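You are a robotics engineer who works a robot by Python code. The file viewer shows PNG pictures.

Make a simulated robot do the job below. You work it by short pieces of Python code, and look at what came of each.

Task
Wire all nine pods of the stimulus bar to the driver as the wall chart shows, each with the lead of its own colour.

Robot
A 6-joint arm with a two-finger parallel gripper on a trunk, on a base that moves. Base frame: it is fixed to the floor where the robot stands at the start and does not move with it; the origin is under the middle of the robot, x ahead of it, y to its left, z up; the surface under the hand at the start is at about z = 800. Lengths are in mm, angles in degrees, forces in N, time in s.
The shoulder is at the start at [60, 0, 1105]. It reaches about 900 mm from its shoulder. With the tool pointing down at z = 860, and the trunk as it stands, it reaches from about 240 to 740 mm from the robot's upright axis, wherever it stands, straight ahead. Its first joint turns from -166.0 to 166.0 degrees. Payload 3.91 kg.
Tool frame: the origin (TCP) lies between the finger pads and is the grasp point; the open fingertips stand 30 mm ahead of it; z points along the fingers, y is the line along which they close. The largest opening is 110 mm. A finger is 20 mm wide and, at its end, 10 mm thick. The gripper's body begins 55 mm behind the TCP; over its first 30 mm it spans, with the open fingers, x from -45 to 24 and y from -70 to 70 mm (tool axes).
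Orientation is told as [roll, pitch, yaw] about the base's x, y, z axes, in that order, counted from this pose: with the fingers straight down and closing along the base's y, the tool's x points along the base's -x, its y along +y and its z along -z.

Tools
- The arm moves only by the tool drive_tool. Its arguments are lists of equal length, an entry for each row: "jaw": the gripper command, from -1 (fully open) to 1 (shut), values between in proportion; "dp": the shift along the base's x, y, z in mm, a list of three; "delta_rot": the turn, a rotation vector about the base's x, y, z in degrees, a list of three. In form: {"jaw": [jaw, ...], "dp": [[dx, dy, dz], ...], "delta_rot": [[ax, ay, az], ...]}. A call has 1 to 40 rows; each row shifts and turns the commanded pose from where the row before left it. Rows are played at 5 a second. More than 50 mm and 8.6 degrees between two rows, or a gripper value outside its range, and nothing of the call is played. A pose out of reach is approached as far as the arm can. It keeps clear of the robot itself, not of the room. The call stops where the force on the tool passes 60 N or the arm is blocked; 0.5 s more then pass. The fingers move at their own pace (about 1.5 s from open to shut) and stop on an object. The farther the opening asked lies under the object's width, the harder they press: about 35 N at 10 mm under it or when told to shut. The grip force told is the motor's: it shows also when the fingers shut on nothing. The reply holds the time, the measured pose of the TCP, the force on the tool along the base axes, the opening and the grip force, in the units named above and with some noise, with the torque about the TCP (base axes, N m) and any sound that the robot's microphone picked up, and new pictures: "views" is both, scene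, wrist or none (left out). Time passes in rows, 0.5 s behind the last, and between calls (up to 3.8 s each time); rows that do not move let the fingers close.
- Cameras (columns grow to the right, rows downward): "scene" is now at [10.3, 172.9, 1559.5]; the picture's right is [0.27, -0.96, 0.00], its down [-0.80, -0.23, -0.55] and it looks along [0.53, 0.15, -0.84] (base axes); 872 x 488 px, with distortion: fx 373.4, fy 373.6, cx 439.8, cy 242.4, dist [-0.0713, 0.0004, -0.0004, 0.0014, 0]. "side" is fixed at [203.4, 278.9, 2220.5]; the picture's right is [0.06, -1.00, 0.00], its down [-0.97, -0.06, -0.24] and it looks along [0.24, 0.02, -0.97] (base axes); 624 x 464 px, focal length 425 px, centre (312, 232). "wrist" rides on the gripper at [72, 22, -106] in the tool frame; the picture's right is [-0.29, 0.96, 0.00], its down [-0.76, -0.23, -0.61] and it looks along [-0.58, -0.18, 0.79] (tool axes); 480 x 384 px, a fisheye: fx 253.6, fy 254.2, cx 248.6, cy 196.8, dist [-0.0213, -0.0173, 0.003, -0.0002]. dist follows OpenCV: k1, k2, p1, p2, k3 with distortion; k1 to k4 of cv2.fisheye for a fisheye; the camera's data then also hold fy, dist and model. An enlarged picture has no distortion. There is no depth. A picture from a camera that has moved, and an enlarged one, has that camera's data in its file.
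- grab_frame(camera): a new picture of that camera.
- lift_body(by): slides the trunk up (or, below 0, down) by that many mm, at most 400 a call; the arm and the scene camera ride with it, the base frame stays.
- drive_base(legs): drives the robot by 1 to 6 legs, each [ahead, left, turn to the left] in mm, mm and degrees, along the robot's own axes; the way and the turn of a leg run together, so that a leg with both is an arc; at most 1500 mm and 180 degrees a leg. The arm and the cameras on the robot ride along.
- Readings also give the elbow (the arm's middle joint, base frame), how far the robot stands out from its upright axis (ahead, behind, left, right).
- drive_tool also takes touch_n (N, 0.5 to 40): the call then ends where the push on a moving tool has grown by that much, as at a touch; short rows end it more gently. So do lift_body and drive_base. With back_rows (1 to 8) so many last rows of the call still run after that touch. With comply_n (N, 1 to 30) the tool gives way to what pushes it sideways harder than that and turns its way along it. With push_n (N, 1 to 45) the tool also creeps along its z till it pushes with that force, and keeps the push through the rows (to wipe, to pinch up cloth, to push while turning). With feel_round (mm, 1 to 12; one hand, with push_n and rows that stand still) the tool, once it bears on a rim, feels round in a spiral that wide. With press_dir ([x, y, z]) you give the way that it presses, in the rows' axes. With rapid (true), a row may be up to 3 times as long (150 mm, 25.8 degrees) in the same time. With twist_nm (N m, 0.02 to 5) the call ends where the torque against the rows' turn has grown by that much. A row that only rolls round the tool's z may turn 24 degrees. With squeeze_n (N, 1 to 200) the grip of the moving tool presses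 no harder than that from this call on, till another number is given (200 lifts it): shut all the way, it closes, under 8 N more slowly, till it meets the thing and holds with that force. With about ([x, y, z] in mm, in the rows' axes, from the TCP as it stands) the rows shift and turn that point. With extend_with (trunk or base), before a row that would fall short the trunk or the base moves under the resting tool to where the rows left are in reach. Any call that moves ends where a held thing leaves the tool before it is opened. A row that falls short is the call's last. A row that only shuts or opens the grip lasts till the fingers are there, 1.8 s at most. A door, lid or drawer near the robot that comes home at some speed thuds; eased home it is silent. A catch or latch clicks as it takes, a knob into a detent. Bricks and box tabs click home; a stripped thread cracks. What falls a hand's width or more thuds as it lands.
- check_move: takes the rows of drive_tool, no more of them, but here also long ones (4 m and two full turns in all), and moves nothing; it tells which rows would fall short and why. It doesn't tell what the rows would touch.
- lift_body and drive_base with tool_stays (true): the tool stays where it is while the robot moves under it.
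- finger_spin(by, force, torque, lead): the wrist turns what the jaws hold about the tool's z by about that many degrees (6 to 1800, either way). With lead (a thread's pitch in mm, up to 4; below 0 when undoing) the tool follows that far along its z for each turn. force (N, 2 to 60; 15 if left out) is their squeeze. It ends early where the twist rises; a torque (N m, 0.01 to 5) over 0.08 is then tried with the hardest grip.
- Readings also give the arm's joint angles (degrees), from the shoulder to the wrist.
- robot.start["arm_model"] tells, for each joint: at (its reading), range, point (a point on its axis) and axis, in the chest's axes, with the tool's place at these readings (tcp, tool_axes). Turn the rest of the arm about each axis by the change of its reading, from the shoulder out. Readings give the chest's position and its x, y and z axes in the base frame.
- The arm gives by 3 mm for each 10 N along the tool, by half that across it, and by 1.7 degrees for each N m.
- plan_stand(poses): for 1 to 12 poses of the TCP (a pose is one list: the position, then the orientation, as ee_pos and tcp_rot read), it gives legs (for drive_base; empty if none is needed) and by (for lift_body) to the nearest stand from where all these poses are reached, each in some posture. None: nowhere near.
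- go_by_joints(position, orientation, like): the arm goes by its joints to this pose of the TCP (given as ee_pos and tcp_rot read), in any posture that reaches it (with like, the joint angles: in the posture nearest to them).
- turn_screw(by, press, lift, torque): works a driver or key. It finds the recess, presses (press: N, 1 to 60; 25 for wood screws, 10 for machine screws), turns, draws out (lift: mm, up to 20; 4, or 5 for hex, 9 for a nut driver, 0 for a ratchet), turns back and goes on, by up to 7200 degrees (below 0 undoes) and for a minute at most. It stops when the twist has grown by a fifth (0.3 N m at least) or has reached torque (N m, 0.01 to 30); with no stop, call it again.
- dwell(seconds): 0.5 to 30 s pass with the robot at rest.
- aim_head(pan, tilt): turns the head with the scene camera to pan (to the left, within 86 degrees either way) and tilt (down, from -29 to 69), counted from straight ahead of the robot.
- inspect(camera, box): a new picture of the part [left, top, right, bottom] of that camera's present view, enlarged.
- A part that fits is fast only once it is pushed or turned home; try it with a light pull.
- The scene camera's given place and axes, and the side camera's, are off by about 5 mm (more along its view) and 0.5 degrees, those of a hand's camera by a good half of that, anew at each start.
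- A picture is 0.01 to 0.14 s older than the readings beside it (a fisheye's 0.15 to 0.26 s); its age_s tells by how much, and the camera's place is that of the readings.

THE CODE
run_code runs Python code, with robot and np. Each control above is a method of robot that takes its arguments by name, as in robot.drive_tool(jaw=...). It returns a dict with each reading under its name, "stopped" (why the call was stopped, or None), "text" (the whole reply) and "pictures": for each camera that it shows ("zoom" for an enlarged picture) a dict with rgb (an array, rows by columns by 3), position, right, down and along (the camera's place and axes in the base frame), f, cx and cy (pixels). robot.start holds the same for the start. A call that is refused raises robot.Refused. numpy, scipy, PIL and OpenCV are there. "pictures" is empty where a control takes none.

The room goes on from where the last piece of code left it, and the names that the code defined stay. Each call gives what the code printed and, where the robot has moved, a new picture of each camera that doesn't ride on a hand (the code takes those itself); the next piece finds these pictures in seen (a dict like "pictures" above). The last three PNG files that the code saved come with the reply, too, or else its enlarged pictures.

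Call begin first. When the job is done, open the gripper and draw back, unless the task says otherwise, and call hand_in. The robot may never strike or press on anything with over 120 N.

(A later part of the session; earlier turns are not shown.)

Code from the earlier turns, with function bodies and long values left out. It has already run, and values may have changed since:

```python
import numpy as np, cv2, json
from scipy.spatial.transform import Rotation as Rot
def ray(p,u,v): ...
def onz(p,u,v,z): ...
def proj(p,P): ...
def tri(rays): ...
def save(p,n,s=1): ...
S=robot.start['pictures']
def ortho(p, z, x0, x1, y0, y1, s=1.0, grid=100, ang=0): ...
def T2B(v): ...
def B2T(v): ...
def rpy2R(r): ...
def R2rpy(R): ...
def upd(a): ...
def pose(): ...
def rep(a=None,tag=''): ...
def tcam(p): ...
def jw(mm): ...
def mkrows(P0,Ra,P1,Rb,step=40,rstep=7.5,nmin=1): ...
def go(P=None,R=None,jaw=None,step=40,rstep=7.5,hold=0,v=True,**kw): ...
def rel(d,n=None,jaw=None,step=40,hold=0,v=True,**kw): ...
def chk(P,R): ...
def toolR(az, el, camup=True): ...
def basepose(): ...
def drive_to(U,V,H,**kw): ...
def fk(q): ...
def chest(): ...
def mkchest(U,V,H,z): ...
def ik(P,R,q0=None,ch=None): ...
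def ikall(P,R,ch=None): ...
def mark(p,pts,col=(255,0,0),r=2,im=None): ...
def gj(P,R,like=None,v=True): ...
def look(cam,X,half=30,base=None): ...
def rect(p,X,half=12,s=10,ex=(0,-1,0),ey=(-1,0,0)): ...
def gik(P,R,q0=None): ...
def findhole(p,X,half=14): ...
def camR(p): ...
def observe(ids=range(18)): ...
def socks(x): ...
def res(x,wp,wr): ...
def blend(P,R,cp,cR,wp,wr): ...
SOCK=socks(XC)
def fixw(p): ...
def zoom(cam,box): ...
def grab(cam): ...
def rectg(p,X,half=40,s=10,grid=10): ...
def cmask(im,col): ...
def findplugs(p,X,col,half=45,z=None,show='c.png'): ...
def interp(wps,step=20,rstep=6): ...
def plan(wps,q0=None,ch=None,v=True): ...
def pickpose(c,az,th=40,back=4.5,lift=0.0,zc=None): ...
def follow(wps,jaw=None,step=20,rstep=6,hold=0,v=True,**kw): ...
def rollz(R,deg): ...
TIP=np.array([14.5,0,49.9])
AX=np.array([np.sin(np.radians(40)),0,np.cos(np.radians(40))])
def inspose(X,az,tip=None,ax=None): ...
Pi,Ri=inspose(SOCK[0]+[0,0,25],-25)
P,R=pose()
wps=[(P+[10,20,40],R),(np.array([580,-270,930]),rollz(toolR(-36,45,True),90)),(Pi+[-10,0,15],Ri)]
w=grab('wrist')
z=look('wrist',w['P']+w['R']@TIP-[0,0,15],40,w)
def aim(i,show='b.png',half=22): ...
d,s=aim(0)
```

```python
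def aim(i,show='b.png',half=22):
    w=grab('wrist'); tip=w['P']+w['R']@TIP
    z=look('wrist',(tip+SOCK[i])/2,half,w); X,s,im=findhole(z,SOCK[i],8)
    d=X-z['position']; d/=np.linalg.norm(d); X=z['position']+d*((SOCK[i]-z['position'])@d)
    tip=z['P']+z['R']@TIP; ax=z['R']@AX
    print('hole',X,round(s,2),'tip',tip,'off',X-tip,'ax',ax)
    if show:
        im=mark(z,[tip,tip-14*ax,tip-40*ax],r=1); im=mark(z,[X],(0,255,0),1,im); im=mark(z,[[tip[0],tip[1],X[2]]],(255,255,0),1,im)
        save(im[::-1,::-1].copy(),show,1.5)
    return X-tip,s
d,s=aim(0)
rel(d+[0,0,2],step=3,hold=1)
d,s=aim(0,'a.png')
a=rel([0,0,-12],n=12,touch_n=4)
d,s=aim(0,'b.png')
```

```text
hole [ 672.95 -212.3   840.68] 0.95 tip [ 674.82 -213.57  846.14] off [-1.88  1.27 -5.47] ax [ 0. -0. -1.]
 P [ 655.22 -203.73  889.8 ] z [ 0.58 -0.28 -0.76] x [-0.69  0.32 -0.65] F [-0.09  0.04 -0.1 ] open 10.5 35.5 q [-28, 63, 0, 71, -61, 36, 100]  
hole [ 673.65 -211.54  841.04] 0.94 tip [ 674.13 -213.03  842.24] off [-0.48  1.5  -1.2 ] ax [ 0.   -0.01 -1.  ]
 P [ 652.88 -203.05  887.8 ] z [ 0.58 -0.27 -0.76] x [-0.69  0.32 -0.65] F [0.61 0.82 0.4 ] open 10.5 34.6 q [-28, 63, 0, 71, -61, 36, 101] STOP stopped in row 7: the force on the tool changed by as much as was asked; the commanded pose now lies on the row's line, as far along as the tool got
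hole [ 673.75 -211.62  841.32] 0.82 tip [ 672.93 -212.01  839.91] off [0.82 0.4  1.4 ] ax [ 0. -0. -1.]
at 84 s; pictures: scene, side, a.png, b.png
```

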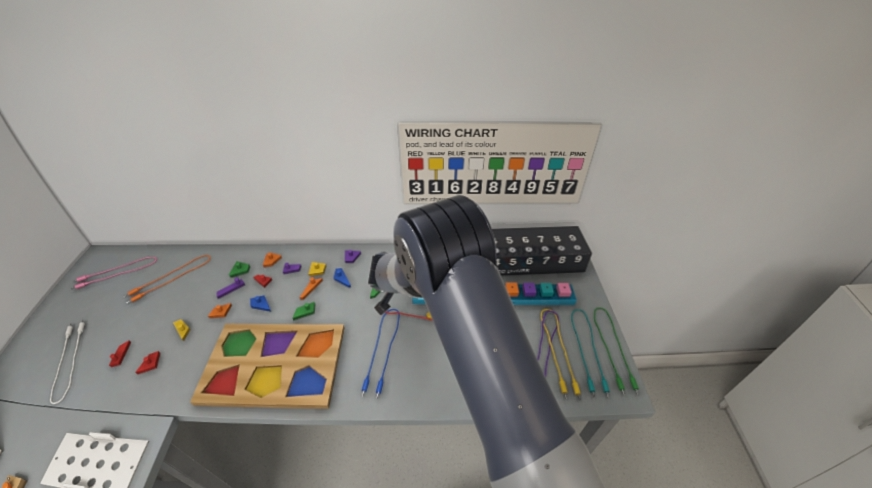

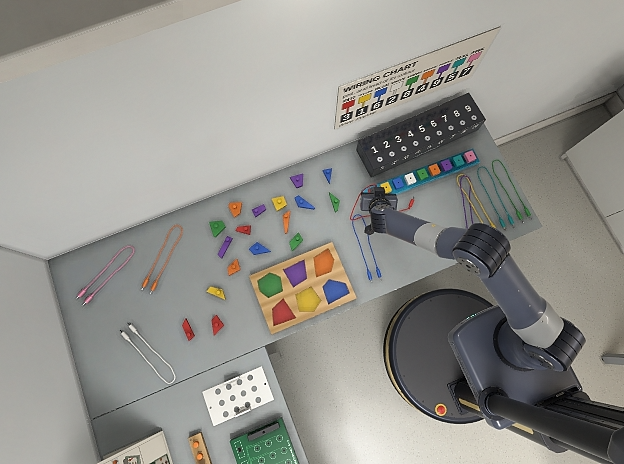

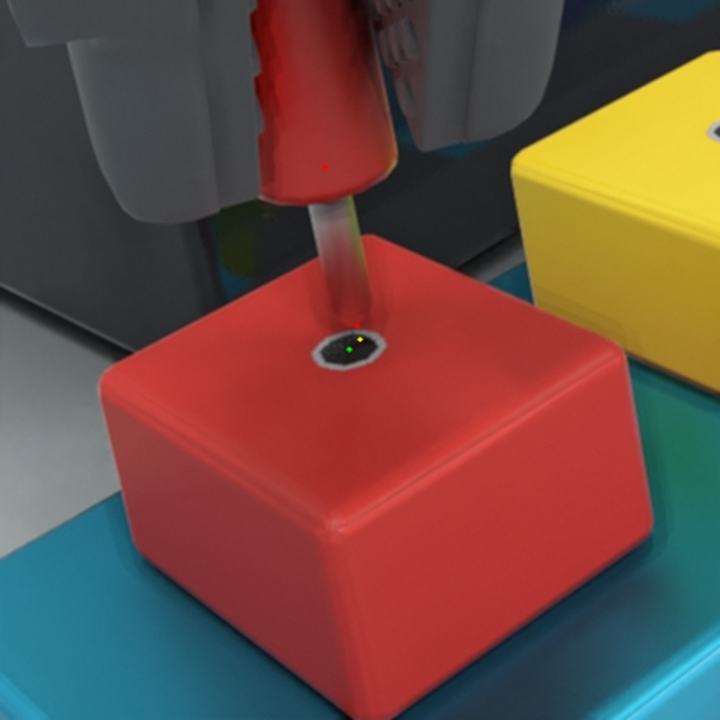

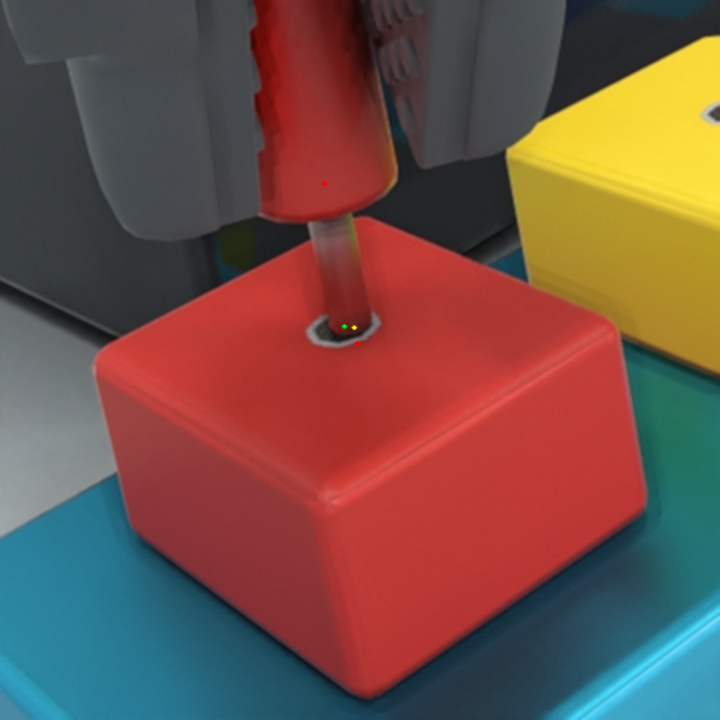

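```python
rel([0.5,0.5,0],hold=1)
a=upd(robot.drive_tool(jaw=[1]*3,dp=[[0,0,0]]*3,delta_rot=[[0,0,0]]*3,push_n=15,feel_round=2,press_dir=[0,0,-1])); print(a['text']); rep()
d,s=aim(0,'b.png')
```

```text
P [ 654.26 -202.72  887.1 ] z [ 0.58 -0.28 -0.76] x [-0.69  0.32 -0.64] F [-0.09  0.04 -0.1 ] open 10.5 35.3 q [-28, 63, 0, 70, -61, 36, 100]  
t: 88.5
ee_pos: [676.3, 98.9, 873.3]
tcp_rot: [0.0, -42.5, -0.2]
force: [-1.1, -0.3, 0.0]
mean force: [-1.03, -0.52, 6.29]
ft_torque: [0.04, 0.1, 0.0]
opening: 10.5
gripper_force: 34.9
joint angles: [-28.9, 64.8, 0.0, 70.7, -66.9, 36.6, 107.7]
elbow: [410.1, -76.9, 1288.8]
joints allow a turn about the tool's z of: [60.0, -280.0]
the tool went since the first touch: [-1.2, 0.1, -6.7]
trunk travel left (down, up): [-545.0, 45.0]
robot x, y, heading: [165.6, -358.7, 25.0]
stands out: [682.0, 296.0, 307.0, 296.0]
chest position: [171.8, -356.7, 1103.6]
chest axes: [[0.9047, 0.426, -0.0009], [-0.426, 0.9047, -0.0012], [0.0003, 0.0014, 1.0]]
head pan, tilt: [-0.1, 41.9]
heard: snap
stopped in row 3: it sank and bears again, or is held from two sides; the commanded pose is now the measured one
 P [ 653.   -201.89  873.3 ] z [ 0.61 -0.29 -0.74] x [-0.66  0.32 -0.68] F [-1.12  0.2   0.  ] open 10.5 34.9 q [-29, 65, 0, 71, -67, 37, 108] STOP stopped in row 3: it sank and bears again, or is held from two sides; the commanded pose is now the measured one
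hole [ 676.63 -205.94  840.73] 0.0 tip [ 674.4  -211.79  826.34] off [ 2.22  5.85 14.39] ax [ 0.04 -0.02 -1.  ]
at 88 s; pictures: scene, side, b.png
```

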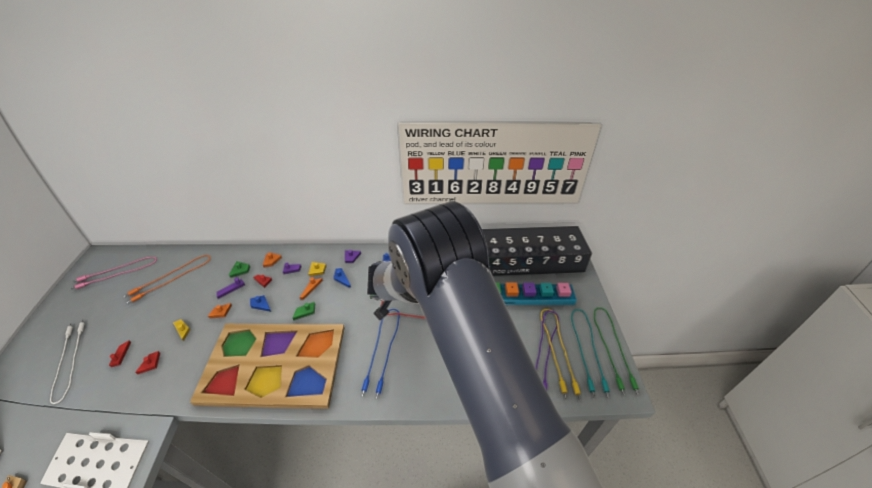

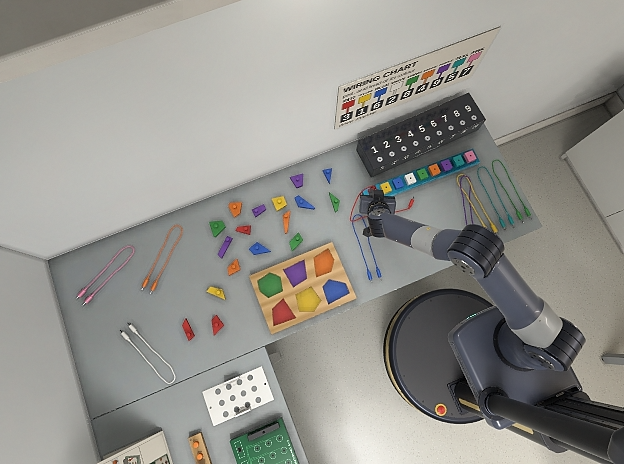

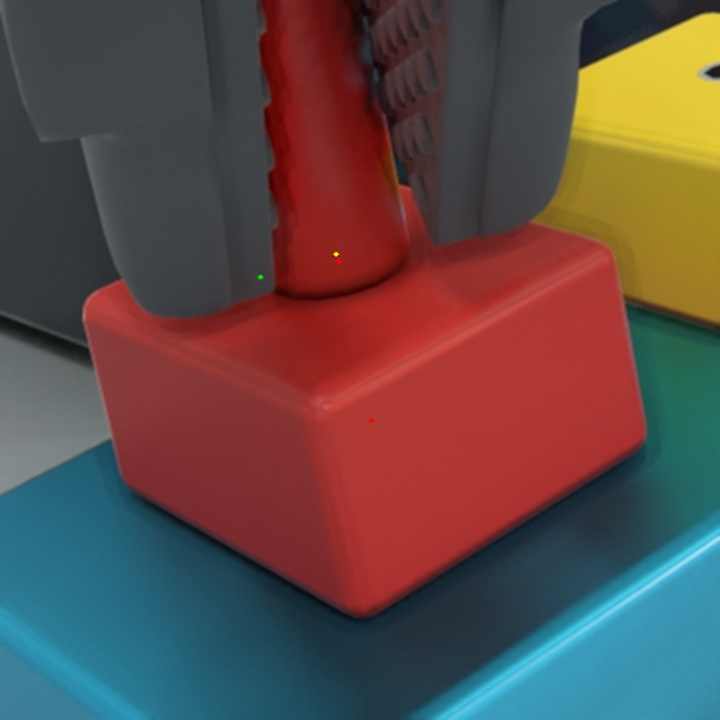

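```python
def heard(a): return [l for l in a['text'].split('\n') if l.startswith('heard') or l.startswith('mean force') or l.startswith('the tool went')]
a=rel([0,0,2.4],n=12,touch_n=2); print(heard(a))
a=upd(robot.dwell(seconds=0.6)); print(heard(a)); rep()
d,s=aim(0,'a.png')
a=rel([0,0,-4],n=10,touch_n=6); print(heard(a))
a=rel([0,0,0],jaw=jw(22),hold=2); print(heard(a))
P,R=pose()
a=rel(-45*R[:,2]+[0,0,5],step=10,hold=1); print(heard(a))
w=grab('wrist'); z=look('wrist',SOCK[0]+[0,0,10],35,w); save(z['rgb'][::-1,::-1].copy(),'b.png',1.5); save(w['rgb'][::-1,::-1].copy(),'c.png',1.5)
```

```text
P [ 653.13 -201.84  873.3 ] z [ 0.61 -0.29 -0.74] x [-0.67  0.32 -0.67] F [ 1.07 -0.07 -0.2 ] open 10.5 35.0 q [-29, 65, 0, 70, -66, 37, 107] STOP stopped in row 6: the force on the tool changed by as much as was asked; the commanded pose now lies on the row's line, as far along as the tool got
[]
['mean force: [-0.74, -1.96, 0.67]']
 P [ 652.99 -201.67  873.2 ] z [ 0.61 -0.3  -0.73] x [-0.66  0.32 -0.68] F [-2.96 -1.8   1.4 ] open 10.5 34.9 q [-29, 65, 0, 70, -67, 37, 108]  
hole [ 676.64 -205.94  840.72] 0.0 tip [ 673.84 -211.87  826.93] off [ 2.8   5.93 13.79] ax [ 0.04 -0.02 -1.  ]
 P [ 652.95 -201.76  873.2 ] z [ 0.61 -0.29 -0.74] x [-0.66  0.32 -0.68] F [-2.16  0.59  0.6 ] open 10.5 34.8 q [-29, 65, 0, 71, -67, 37, 108] STOP stopped in row 6: the force on the tool changed by as much as was asked; the commanded pose now lies on the row's line, as far along as the tool got
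[]
 P [ 654.19 -201.24  874.1 ] z [ 0.61 -0.29 -0.74] x [-0.67  0.32 -0.68] F [-0.46  0.89 -0.3 ] open 21.6 0.0 q [-29, 65, 0, 70, -67, 37, 108]  
['mean force: [-0.39, -0.08, 0.43]']
 P [ 626.55 -186.95  912.2 ] z [ 0.61 -0.29 -0.74] x [-0.67  0.32 -0.68] F [ 0.39  0.59 -0.3 ] open 21.6 0.0 q [-32, 59, 0, 76, -64, 39, 107]  
[]
at 95 s; pictures: scene, side, a.png, b.png, c.png
```

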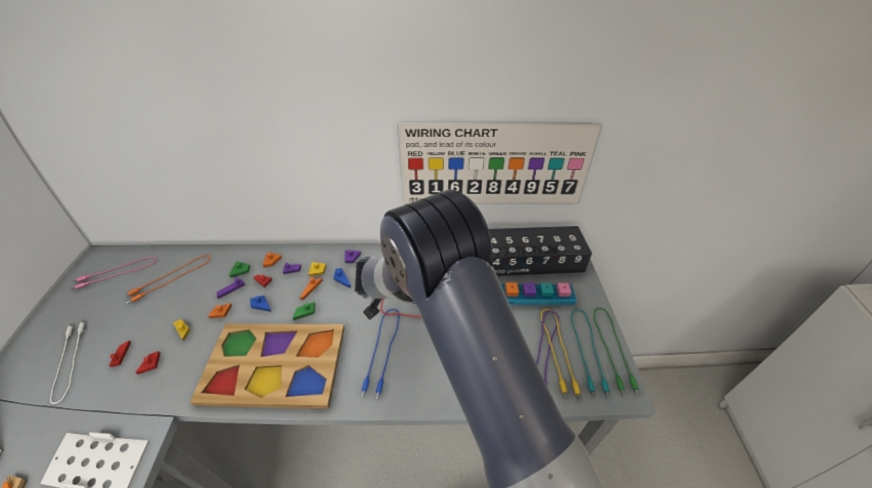

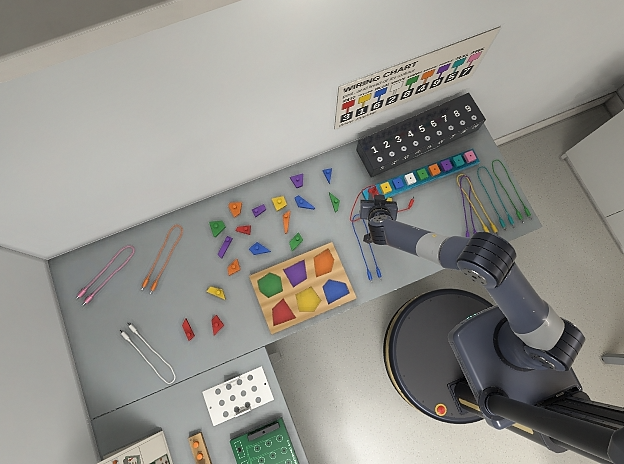

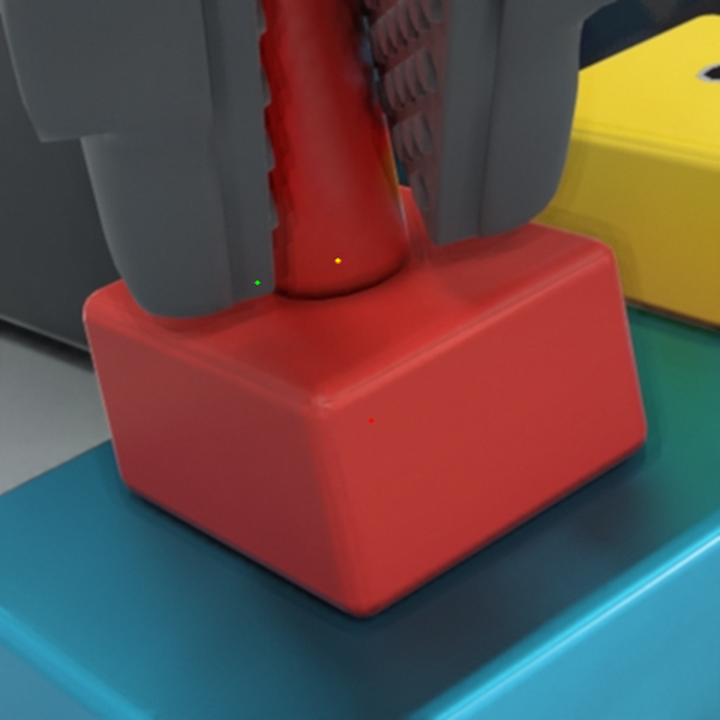

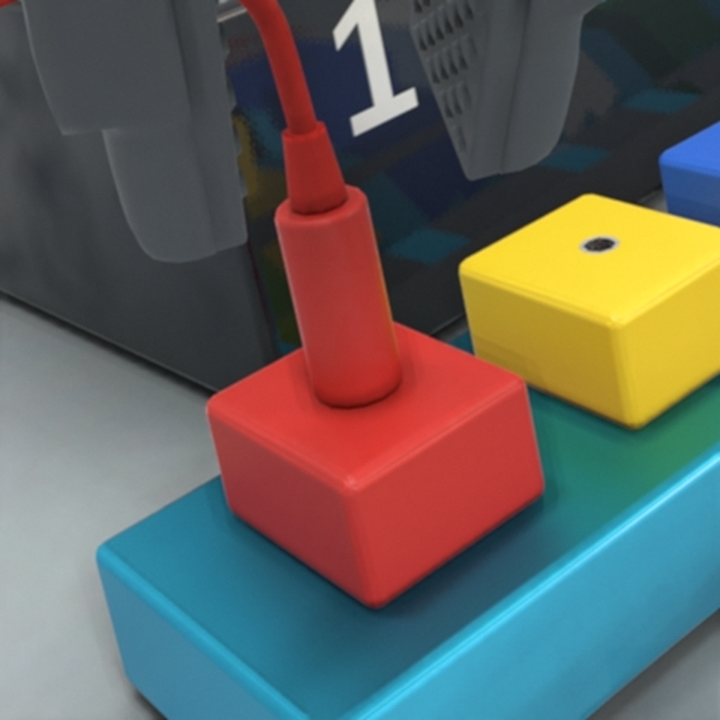

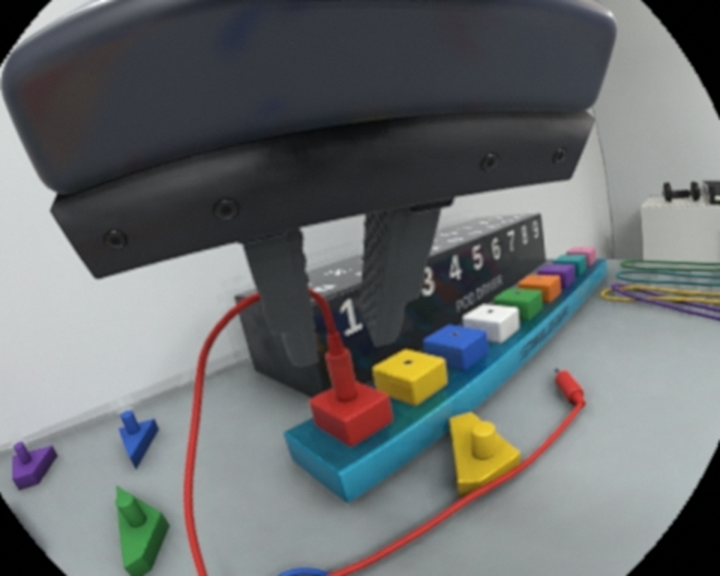

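```python
def tmap(p,z=806,U0=330,U1=880,V0=-760,V1=0,s=1.4,grid=50):
    return ortho(p,z,U0,U1,V0,V1,s,grid)
P,R=pose()
wps=[(P+[-40,0,50],R),(np.array([540,-300,960]),rollz(toolR(-20,60,True),90)),(np.array([560,-320,900]),toolR(-20,60,True))]
r=plan([pose()]+wps)
if r['err']<1: follow(wps,step=25,rstep=8,hold=2)
w=grab('wrist'); save(w,'a.png',1.5)
z=zoom('side',[330,80,570,280]); save(tmap(z),'b.png')
z=look('wrist',[610,-320,806],55,w); pl=findplugs(z,[610,-320],'red',45)
```

```text
err 0.0 min|q6| 19 jump 11 lowbody 929 umax 660 min [-34.  38.   0.  75. -64.  19. -89.] max [-16.  59.   0. 100. -47.  41. 107.] end [-16.  48.   0.  97. -61.  19. -89.]
 P [ 561.63 -322.84  899.3 ] z [ 0.47 -0.18 -0.87] x [ 0.81 -0.3   0.5 ] F [-0.32  0.49 -0.1 ] open 21.6 0.0 q [-16, 48, 0, 97, -61, 20, -88]  
plug [ 598.71 -326.97  806.  ] az -46.4 L 26.2 W 12.1
at 101 s; pictures: scene, side, a.png, b.png, c.png
```

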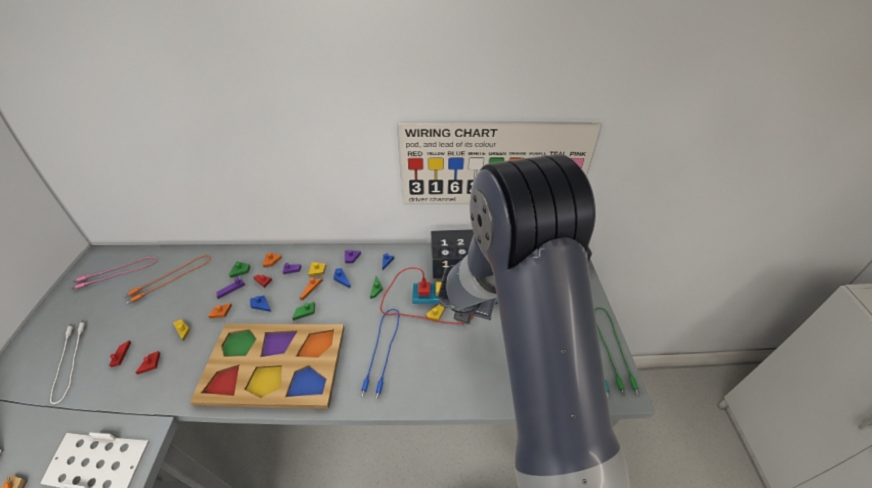

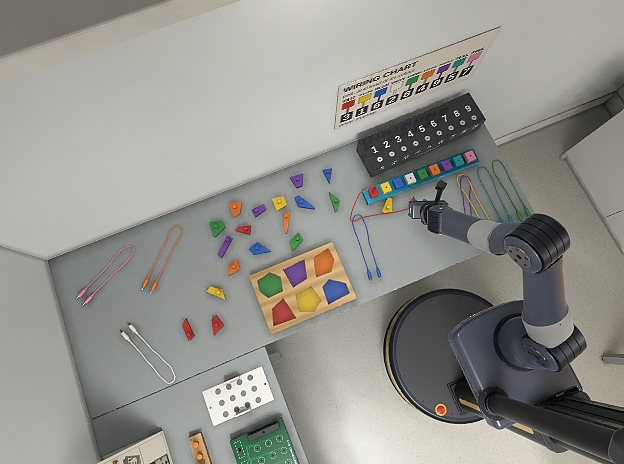

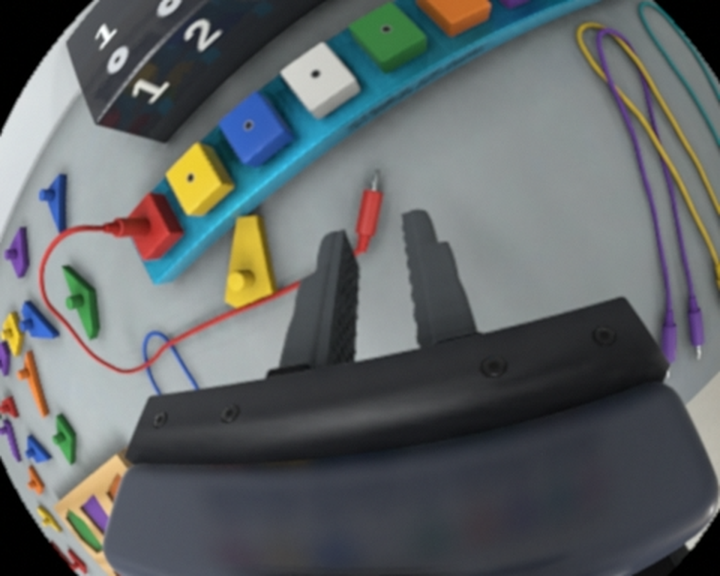

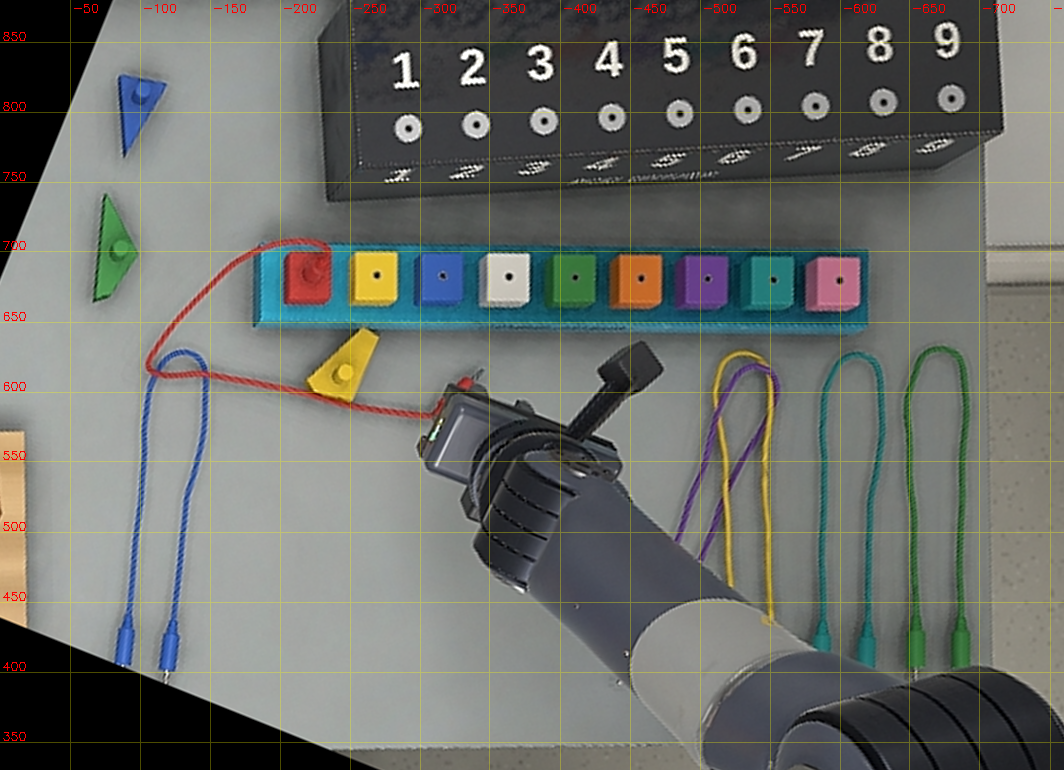

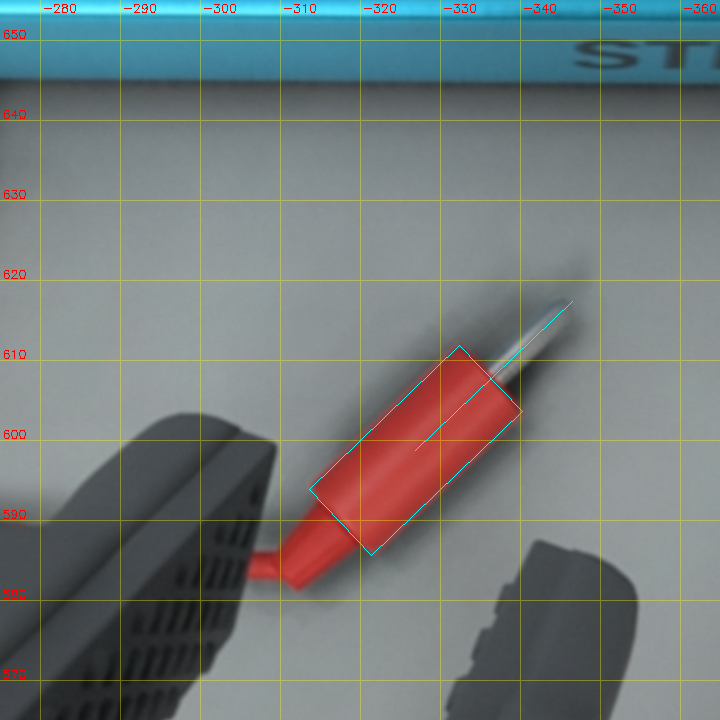

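```python
S0side=tcam(S['side'])
def cmp_piece(X,half=70):
    z=look('side',X,half*1.3); return np.hstack([rectg(S0side,X,half,3,20),rectg(z,X,half,3,20)])
save(cmp_piece(np.array([600,-245,810])),'a.png')
def pick(col,p,th=40,op=21,back=4.5,rl=15):
    Pp,Rp=pickpose(p['c'],p['az'],th,back)
    h=Pp+np.array([0,0,25])-10*Rp[:,2]
    r=plan([pose(),(h,Rp)]); assert r['err']<1 and r['jump']<30
    a=follow([(h,Rp)],jaw=jw(op),hold=2,v=False); assert not a['stopped'],a['stopped']
    w=grab('wrist'); z=look('wrist',p['c'],36,w); l=findplugs(z,p['c'],col,28,z=p['c'][2])
    l=[o for o in l if np.linalg.norm(o['c']-p['c'])<5 and abs((o['az']-p['az']+180)%360-180)<8]
    if l: p=l[0]
    else: print('no re-detection')
    Pp,Rp=pickpose(p['c'],p['az'],th,back)
    P,R=pose(); follow([(P+Pp+[0,0,12]-z['P'],Rp)],step=10,hold=1,v=False)
    w=grab('wrist'); d=Pp-w['P']; print('resid',d)
    rel([d[0]*.7,d[1]*.7,d[2]+4],step=4,v=False,touch_n=3)
    a=rel([0,0,-9],n=9,touch_n=3,v=False)
    w=grab('wrist'); print('corner',w['P']+w['R']@[-10,0,30],bool(a['stopped'])); z=look('wrist',p['c'],30,w); save(z,'b.png',1.2)
    return p
def grip(lift=15,show='c.png'):
    a=rel([0,0,0.3],jaw=1,hold=4,v=False)
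    a=rel([0,0,lift],step=6,hold=1)
    return inhand(show)
def inhand(show='c.png'):
    w=grab('wrist'); z=look('wrist',w['P']+w['R']@[2,0,36],28,w); tip=z['P']+z['R']@TIP; ax=z['R']@AX
    if show: save(mark(z,[tip,tip-14*ax,tip-40*ax,tip-50*ax],(0,255,255),r=1),show,1.2)
    return z
p=pick('red',pl[0]); grip();
```

```text
err 0.0 min|q6| 20 jump 18 lowbody 863 umax 614 min [-27.  48.   0.  86. -81.  20. -90.] max [-16.  63.   0.  97. -60.  48. -41.] end [-27.  63.   0.  86. -80.  48. -41.]
plug [ 597.53 -327.75  806.  ] az -47.0 L 28.0 W 12.1
resid [ -0.09  -0.44 -11.84]
corner [ 594.99 -325.31  799.86] True
 P [ 582.98 -311.52  841.5 ] z [ 0.52 -0.56 -0.64] x [ 0.44 -0.47  0.77] F [-0.59  0.39 -0.5 ] open 10.3 35.1 q [-26, 66, 0, 85, -81, 48, -40]
at 109 s; pictures: scene, side, a.png, b.png, c.png
```

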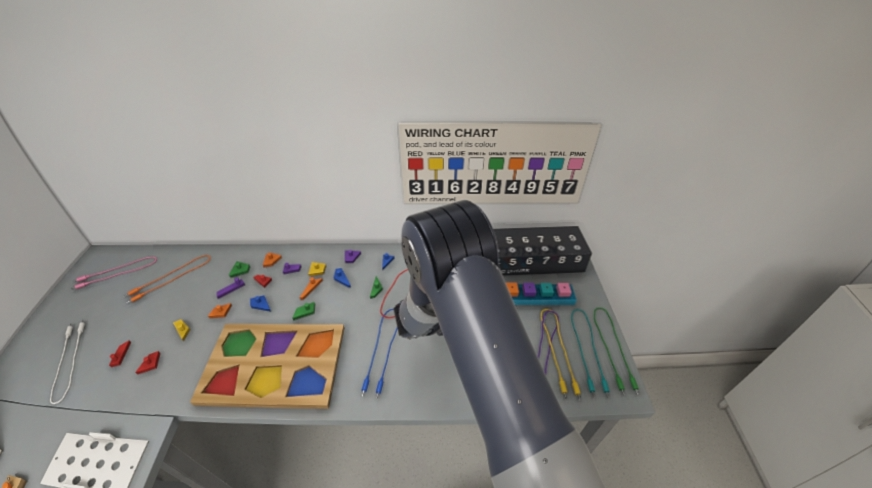

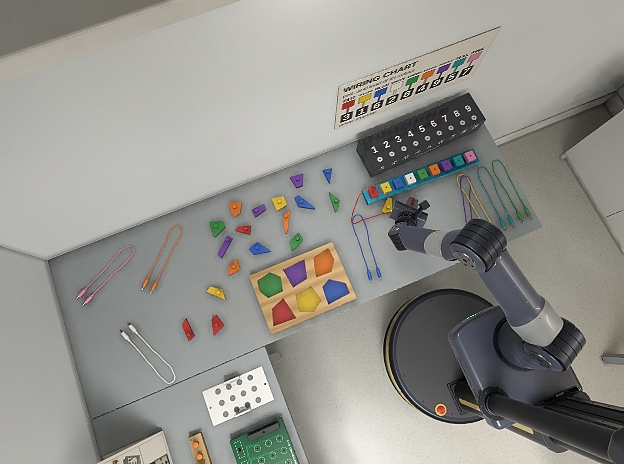

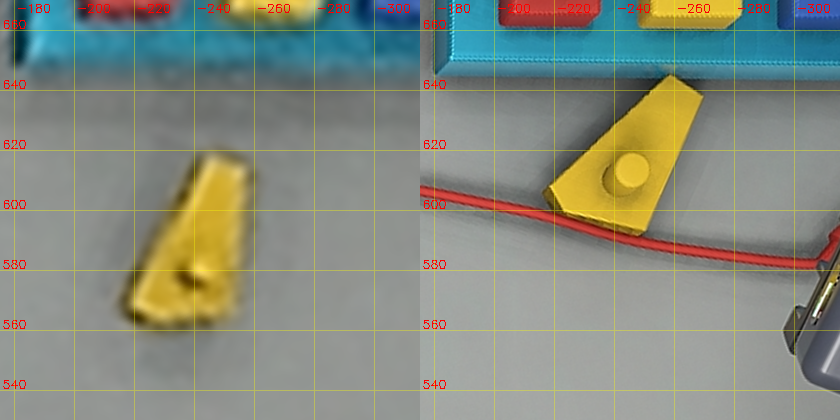

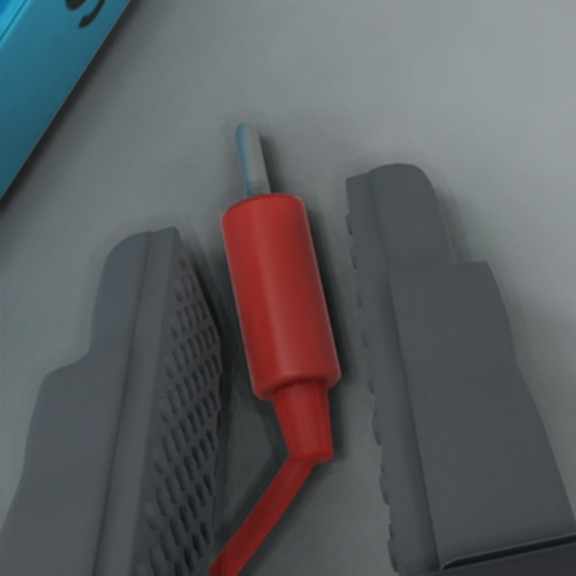

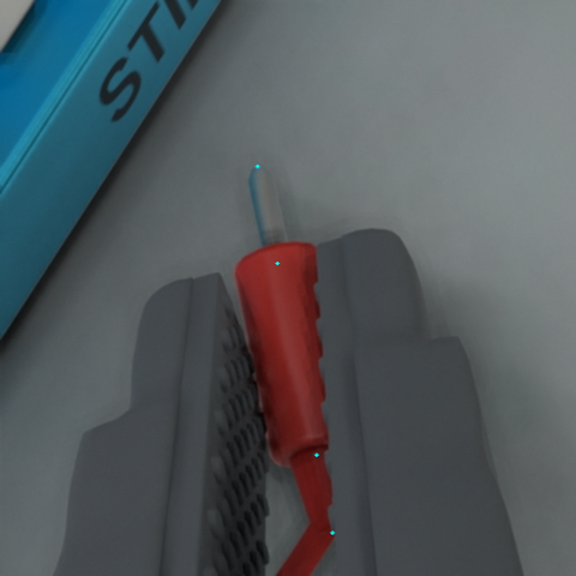

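```python
P,R=pose()
Pi,Ri=inspose(SOCK[11]+[0,0,25],-25)
wps=[(P+[-25,10,120],R),(np.array([640,-300,1000]),rollz(toolR(-36,45,True),90)),(Pi+[-10,0,25],Ri)]
r=plan([pose()]+wps)
follow(wps[:1],step=12); save(grab('side'),'a.png')
follow(wps[1:],step=15,rstep=6,hold=2)
w=grab('wrist'); save(w['rgb'][::-1,::-1].copy(),'c.png',1.5)
d,s=aim(11,half=35)
```

```text
err 0.0 min|q6| 33 jump 7 lowbody 846 umax 770 min [-29.  47.   0.  63. -81.  33. -52.] max [-11.  66.   0.  92. -43.  52.  66.] end [-11.  57.   0.  63. -43.  33.  66.]
 P [ 557.52 -301.71  960.4 ] z [ 0.52 -0.56 -0.64] x [ 0.44 -0.47  0.76] F [-0.32  0.26 -1.1 ] open 10.3 35.1 q [-29, 48, 0, 92, -71, 52, -52]  
 P [ 737.42 -354.5   977.5 ] z [ 0.58 -0.28 -0.76] x [-0.69  0.33 -0.65] F [-0.18  0.31 -0.1 ] open 10.3 35.0 q [-10, 57, 0, 63, -43, 33, 66]  
hole [ 766.95 -359.89  878.91] 0.95 tip [ 757.29 -362.82  930.07] off [  9.66   2.93 -51.16] ax [ 0. -0. -1.]
at 118 s; pictures: scene, side, a.png, c.png, b.png
```

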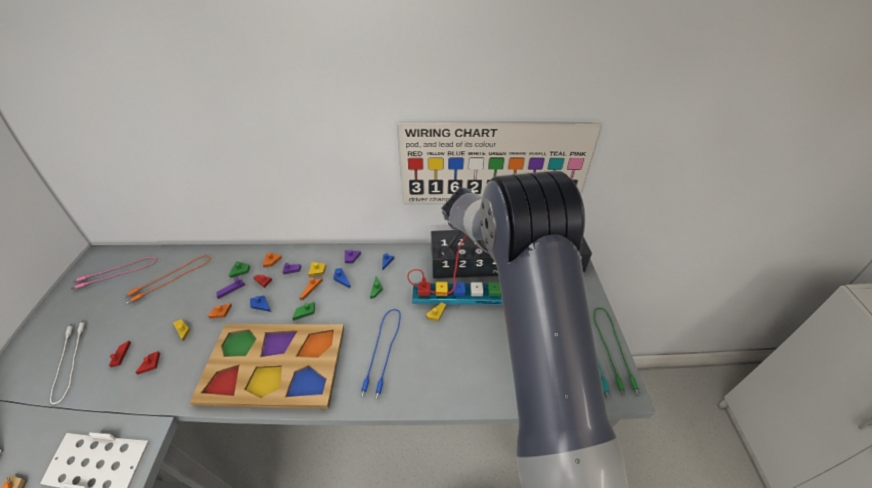

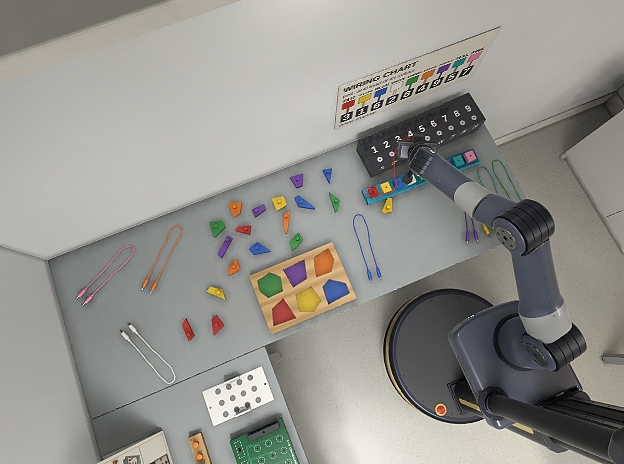

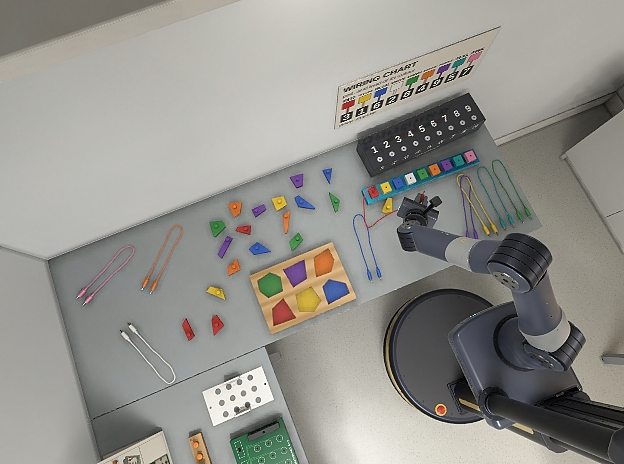

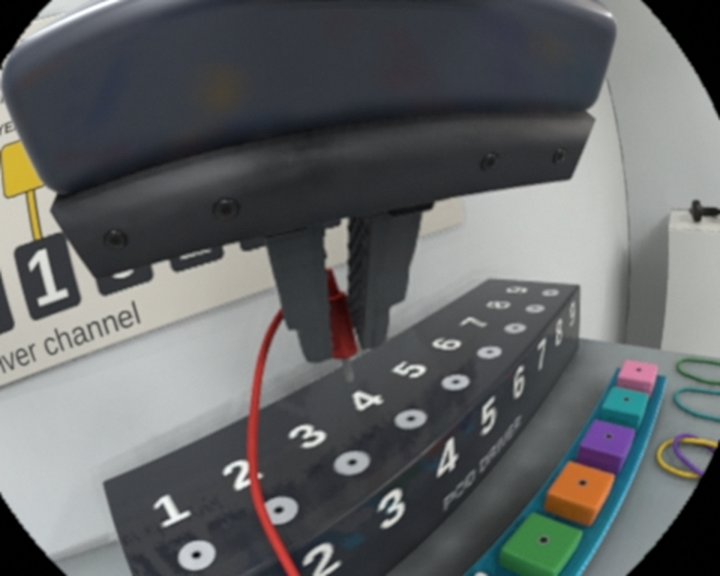

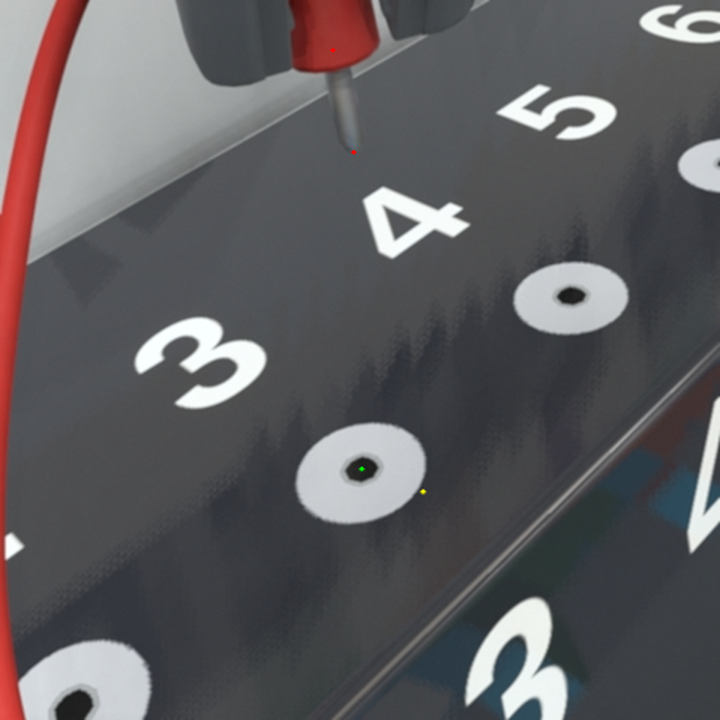

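```python
TIP=np.array([14.5,0.4,49.9])
def approach(i):
    d,s=aim(i,None,35)
    if s<0.8: 
        w=grab('wrist'); d=SOCK[i]-(w['P']+w['R']@TIP)
    a=rel(d+[0,0,6],step=8,hold=2,v=False,touch_n=5)
    if a['stopped']: print('STOPPED',a['stopped']); return False
    d,s=aim(i,None)
    if s<0.8: aim(i,'a.png'); return False
    rel(d+[0,0,2.5],step=3,hold=2,v=False,touch_n=5)
    d,s=aim(i,'a.png'); return np.linalg.norm(d[:2])<2 and s>0.75
def push(i,n=15,fr=2.5):
    z0=pose()[0][2]
    a=upd(robot.drive_tool(jaw=[1]*3,dp=[[0,0,0]]*3,delta_rot=[[0,0,0]]*3,push_n=n,feel_round=fr,press_dir=[0,0,-1])); print(heard(a),a['stopped'])
    w=grab('wrist'); tip=w['P']+w['R']@TIP; print('depth',SOCK[i]-tip,'ax',w['R']@AX,'F',a['force'])
    z=look('wrist',SOCK[i]+[0,0,4],20,w); save(z['rgb'][::-1,::-1].copy(),'b.png',1.2)
    return any('snap' in h for h in heard(a)) and SOCK[i][2]-tip[2]>12
def release(i,op=22):
    a=rel([0,0,0],jaw=jw(op),hold=2,v=False); P,R=pose()
    a=rel(-45*R[:,2]+[0,0,5],step=10,hold=1); print(heard(a))
    w=grab('wrist'); z=look('wrist',SOCK[i]+[0,0,15],40,w); save(z['rgb'][::-1,::-1].copy(),'c.png',1.2)
ok=approach(11); print(ok)
if ok: ok=push(11); print(ok)
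if ok: release(11)
```

```text
hole [ 766.95 -359.89  878.91] 0.95 tip [ 757.46 -362.46  930.07] off [  9.49   2.57 -51.16] ax [ 0. -0. -1.]
hole [ 767.02 -360.04  879.4 ] 0.96 tip [ 767.5  -358.72  884.58] off [-0.47 -1.32 -5.18] ax [ 0. -0. -1.]
hole [ 766.6  -360.4   879.12] 0.96 tip [ 767.24 -361.35  882.09] off [-0.64  0.95 -2.96] ax [ 0. -0. -1.]
True
['mean force: [-1.56, 0.94, 5.79]', 'the tool went since the first touch: [-1.3, -0.2, -6.9]', 'heard: snap'] stopped in row 3: it sank and bears again, or is held from two sides; the commanded pose is now the measured one
depth [-1.67  0.36 13.58] ax [ 0.04 -0.02 -1.  ] F [-2.0, -1.0, 3.3]
True
 P [ 718.43 -338.8   948.8 ] z [ 0.61 -0.28 -0.74] x [-0.67  0.3  -0.67] F [ 0.18 -0.31  0.2 ] open 21.5 0.0 q [-13, 57, 0, 69, -56, 29, 82]  
[]
at 128 s; pictures: scene, side, a.png, b.png, c.png
```

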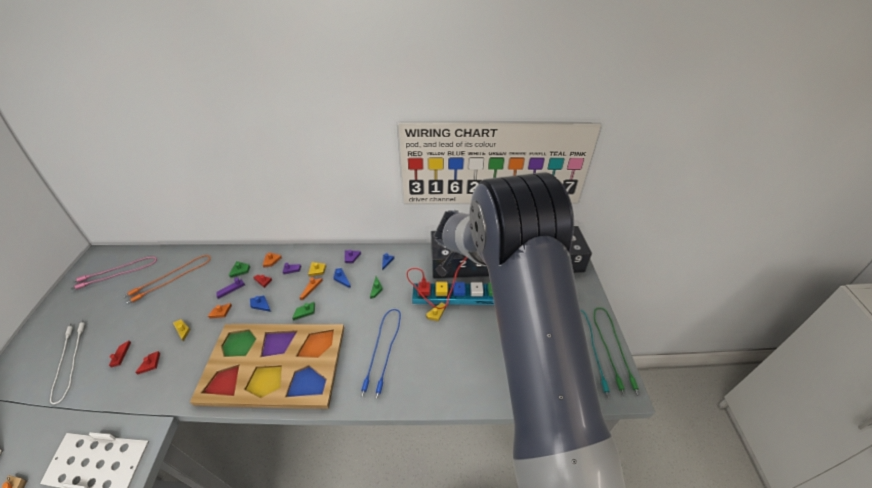

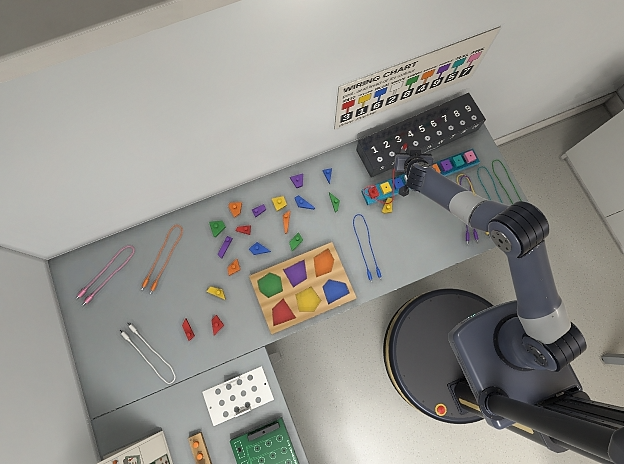

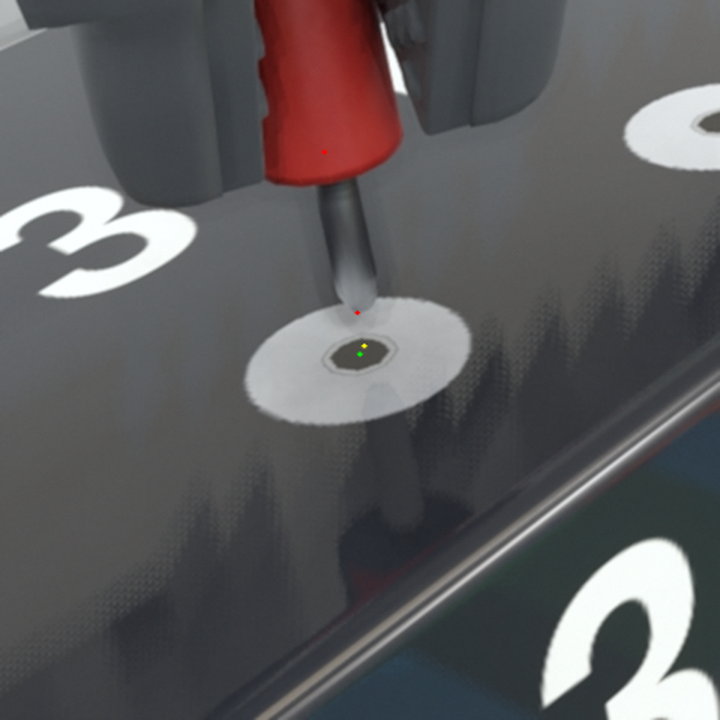

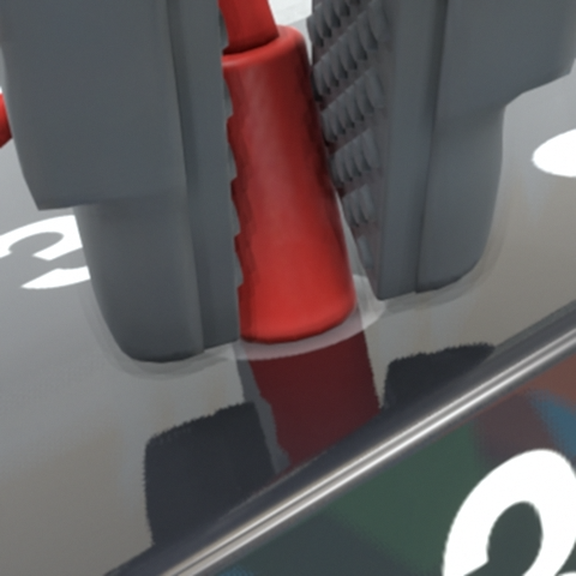

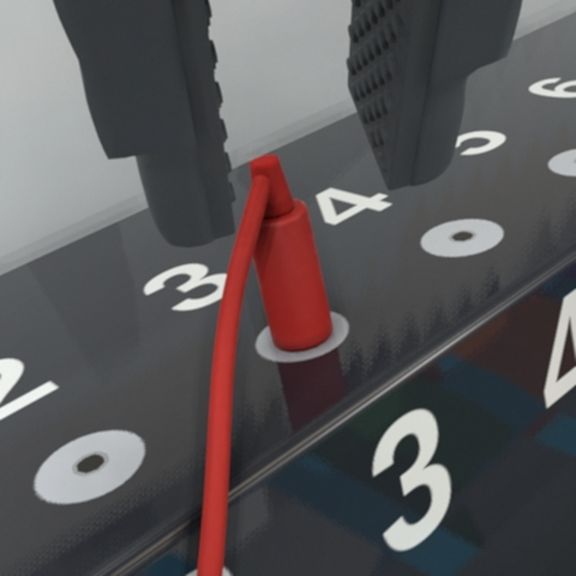

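```python
P,R=pose()
wps=[(P+[-40,0,60],R),(np.array([520,-520,1020]),toolR(0,90,False))]
r=plan([pose()]+wps); follow(wps,step=30,hold=2)
def survey(name='a.png',pan=None):
    z=zoom('scene',[370,215,660,420]); save(z,name,1.4)
survey()
w=grab('wrist'); save(w['rgb'][::-1,::-1].copy(),'b.png',2)
z=look('wrist',[590,-520,803],60,w); save(z['rgb'][::-1,::-1].copy(),'c.png',2)
```

```text
err 0.0 min|q6| 29 jump 15 lowbody 966 umax 752 min [-14.  36.   0.  69. -56.  29. -15.] max [15. 58.  0. 85.  0. 61. 81.] end [ 15.  37.   0.  82.   0.  61. -15.]
 P [ 521.41 -517.48 1019.4 ] z [ 0.01  0.01 -1.  ] x [-1.    0.01 -0.01] F [ 0.18 -0.09  0.  ] open 21.5 0.0 q [15, 37, 0, 82, 0, 61, -15]
at 132 s; pictures: scene, side, a.png, b.png, c.png
```

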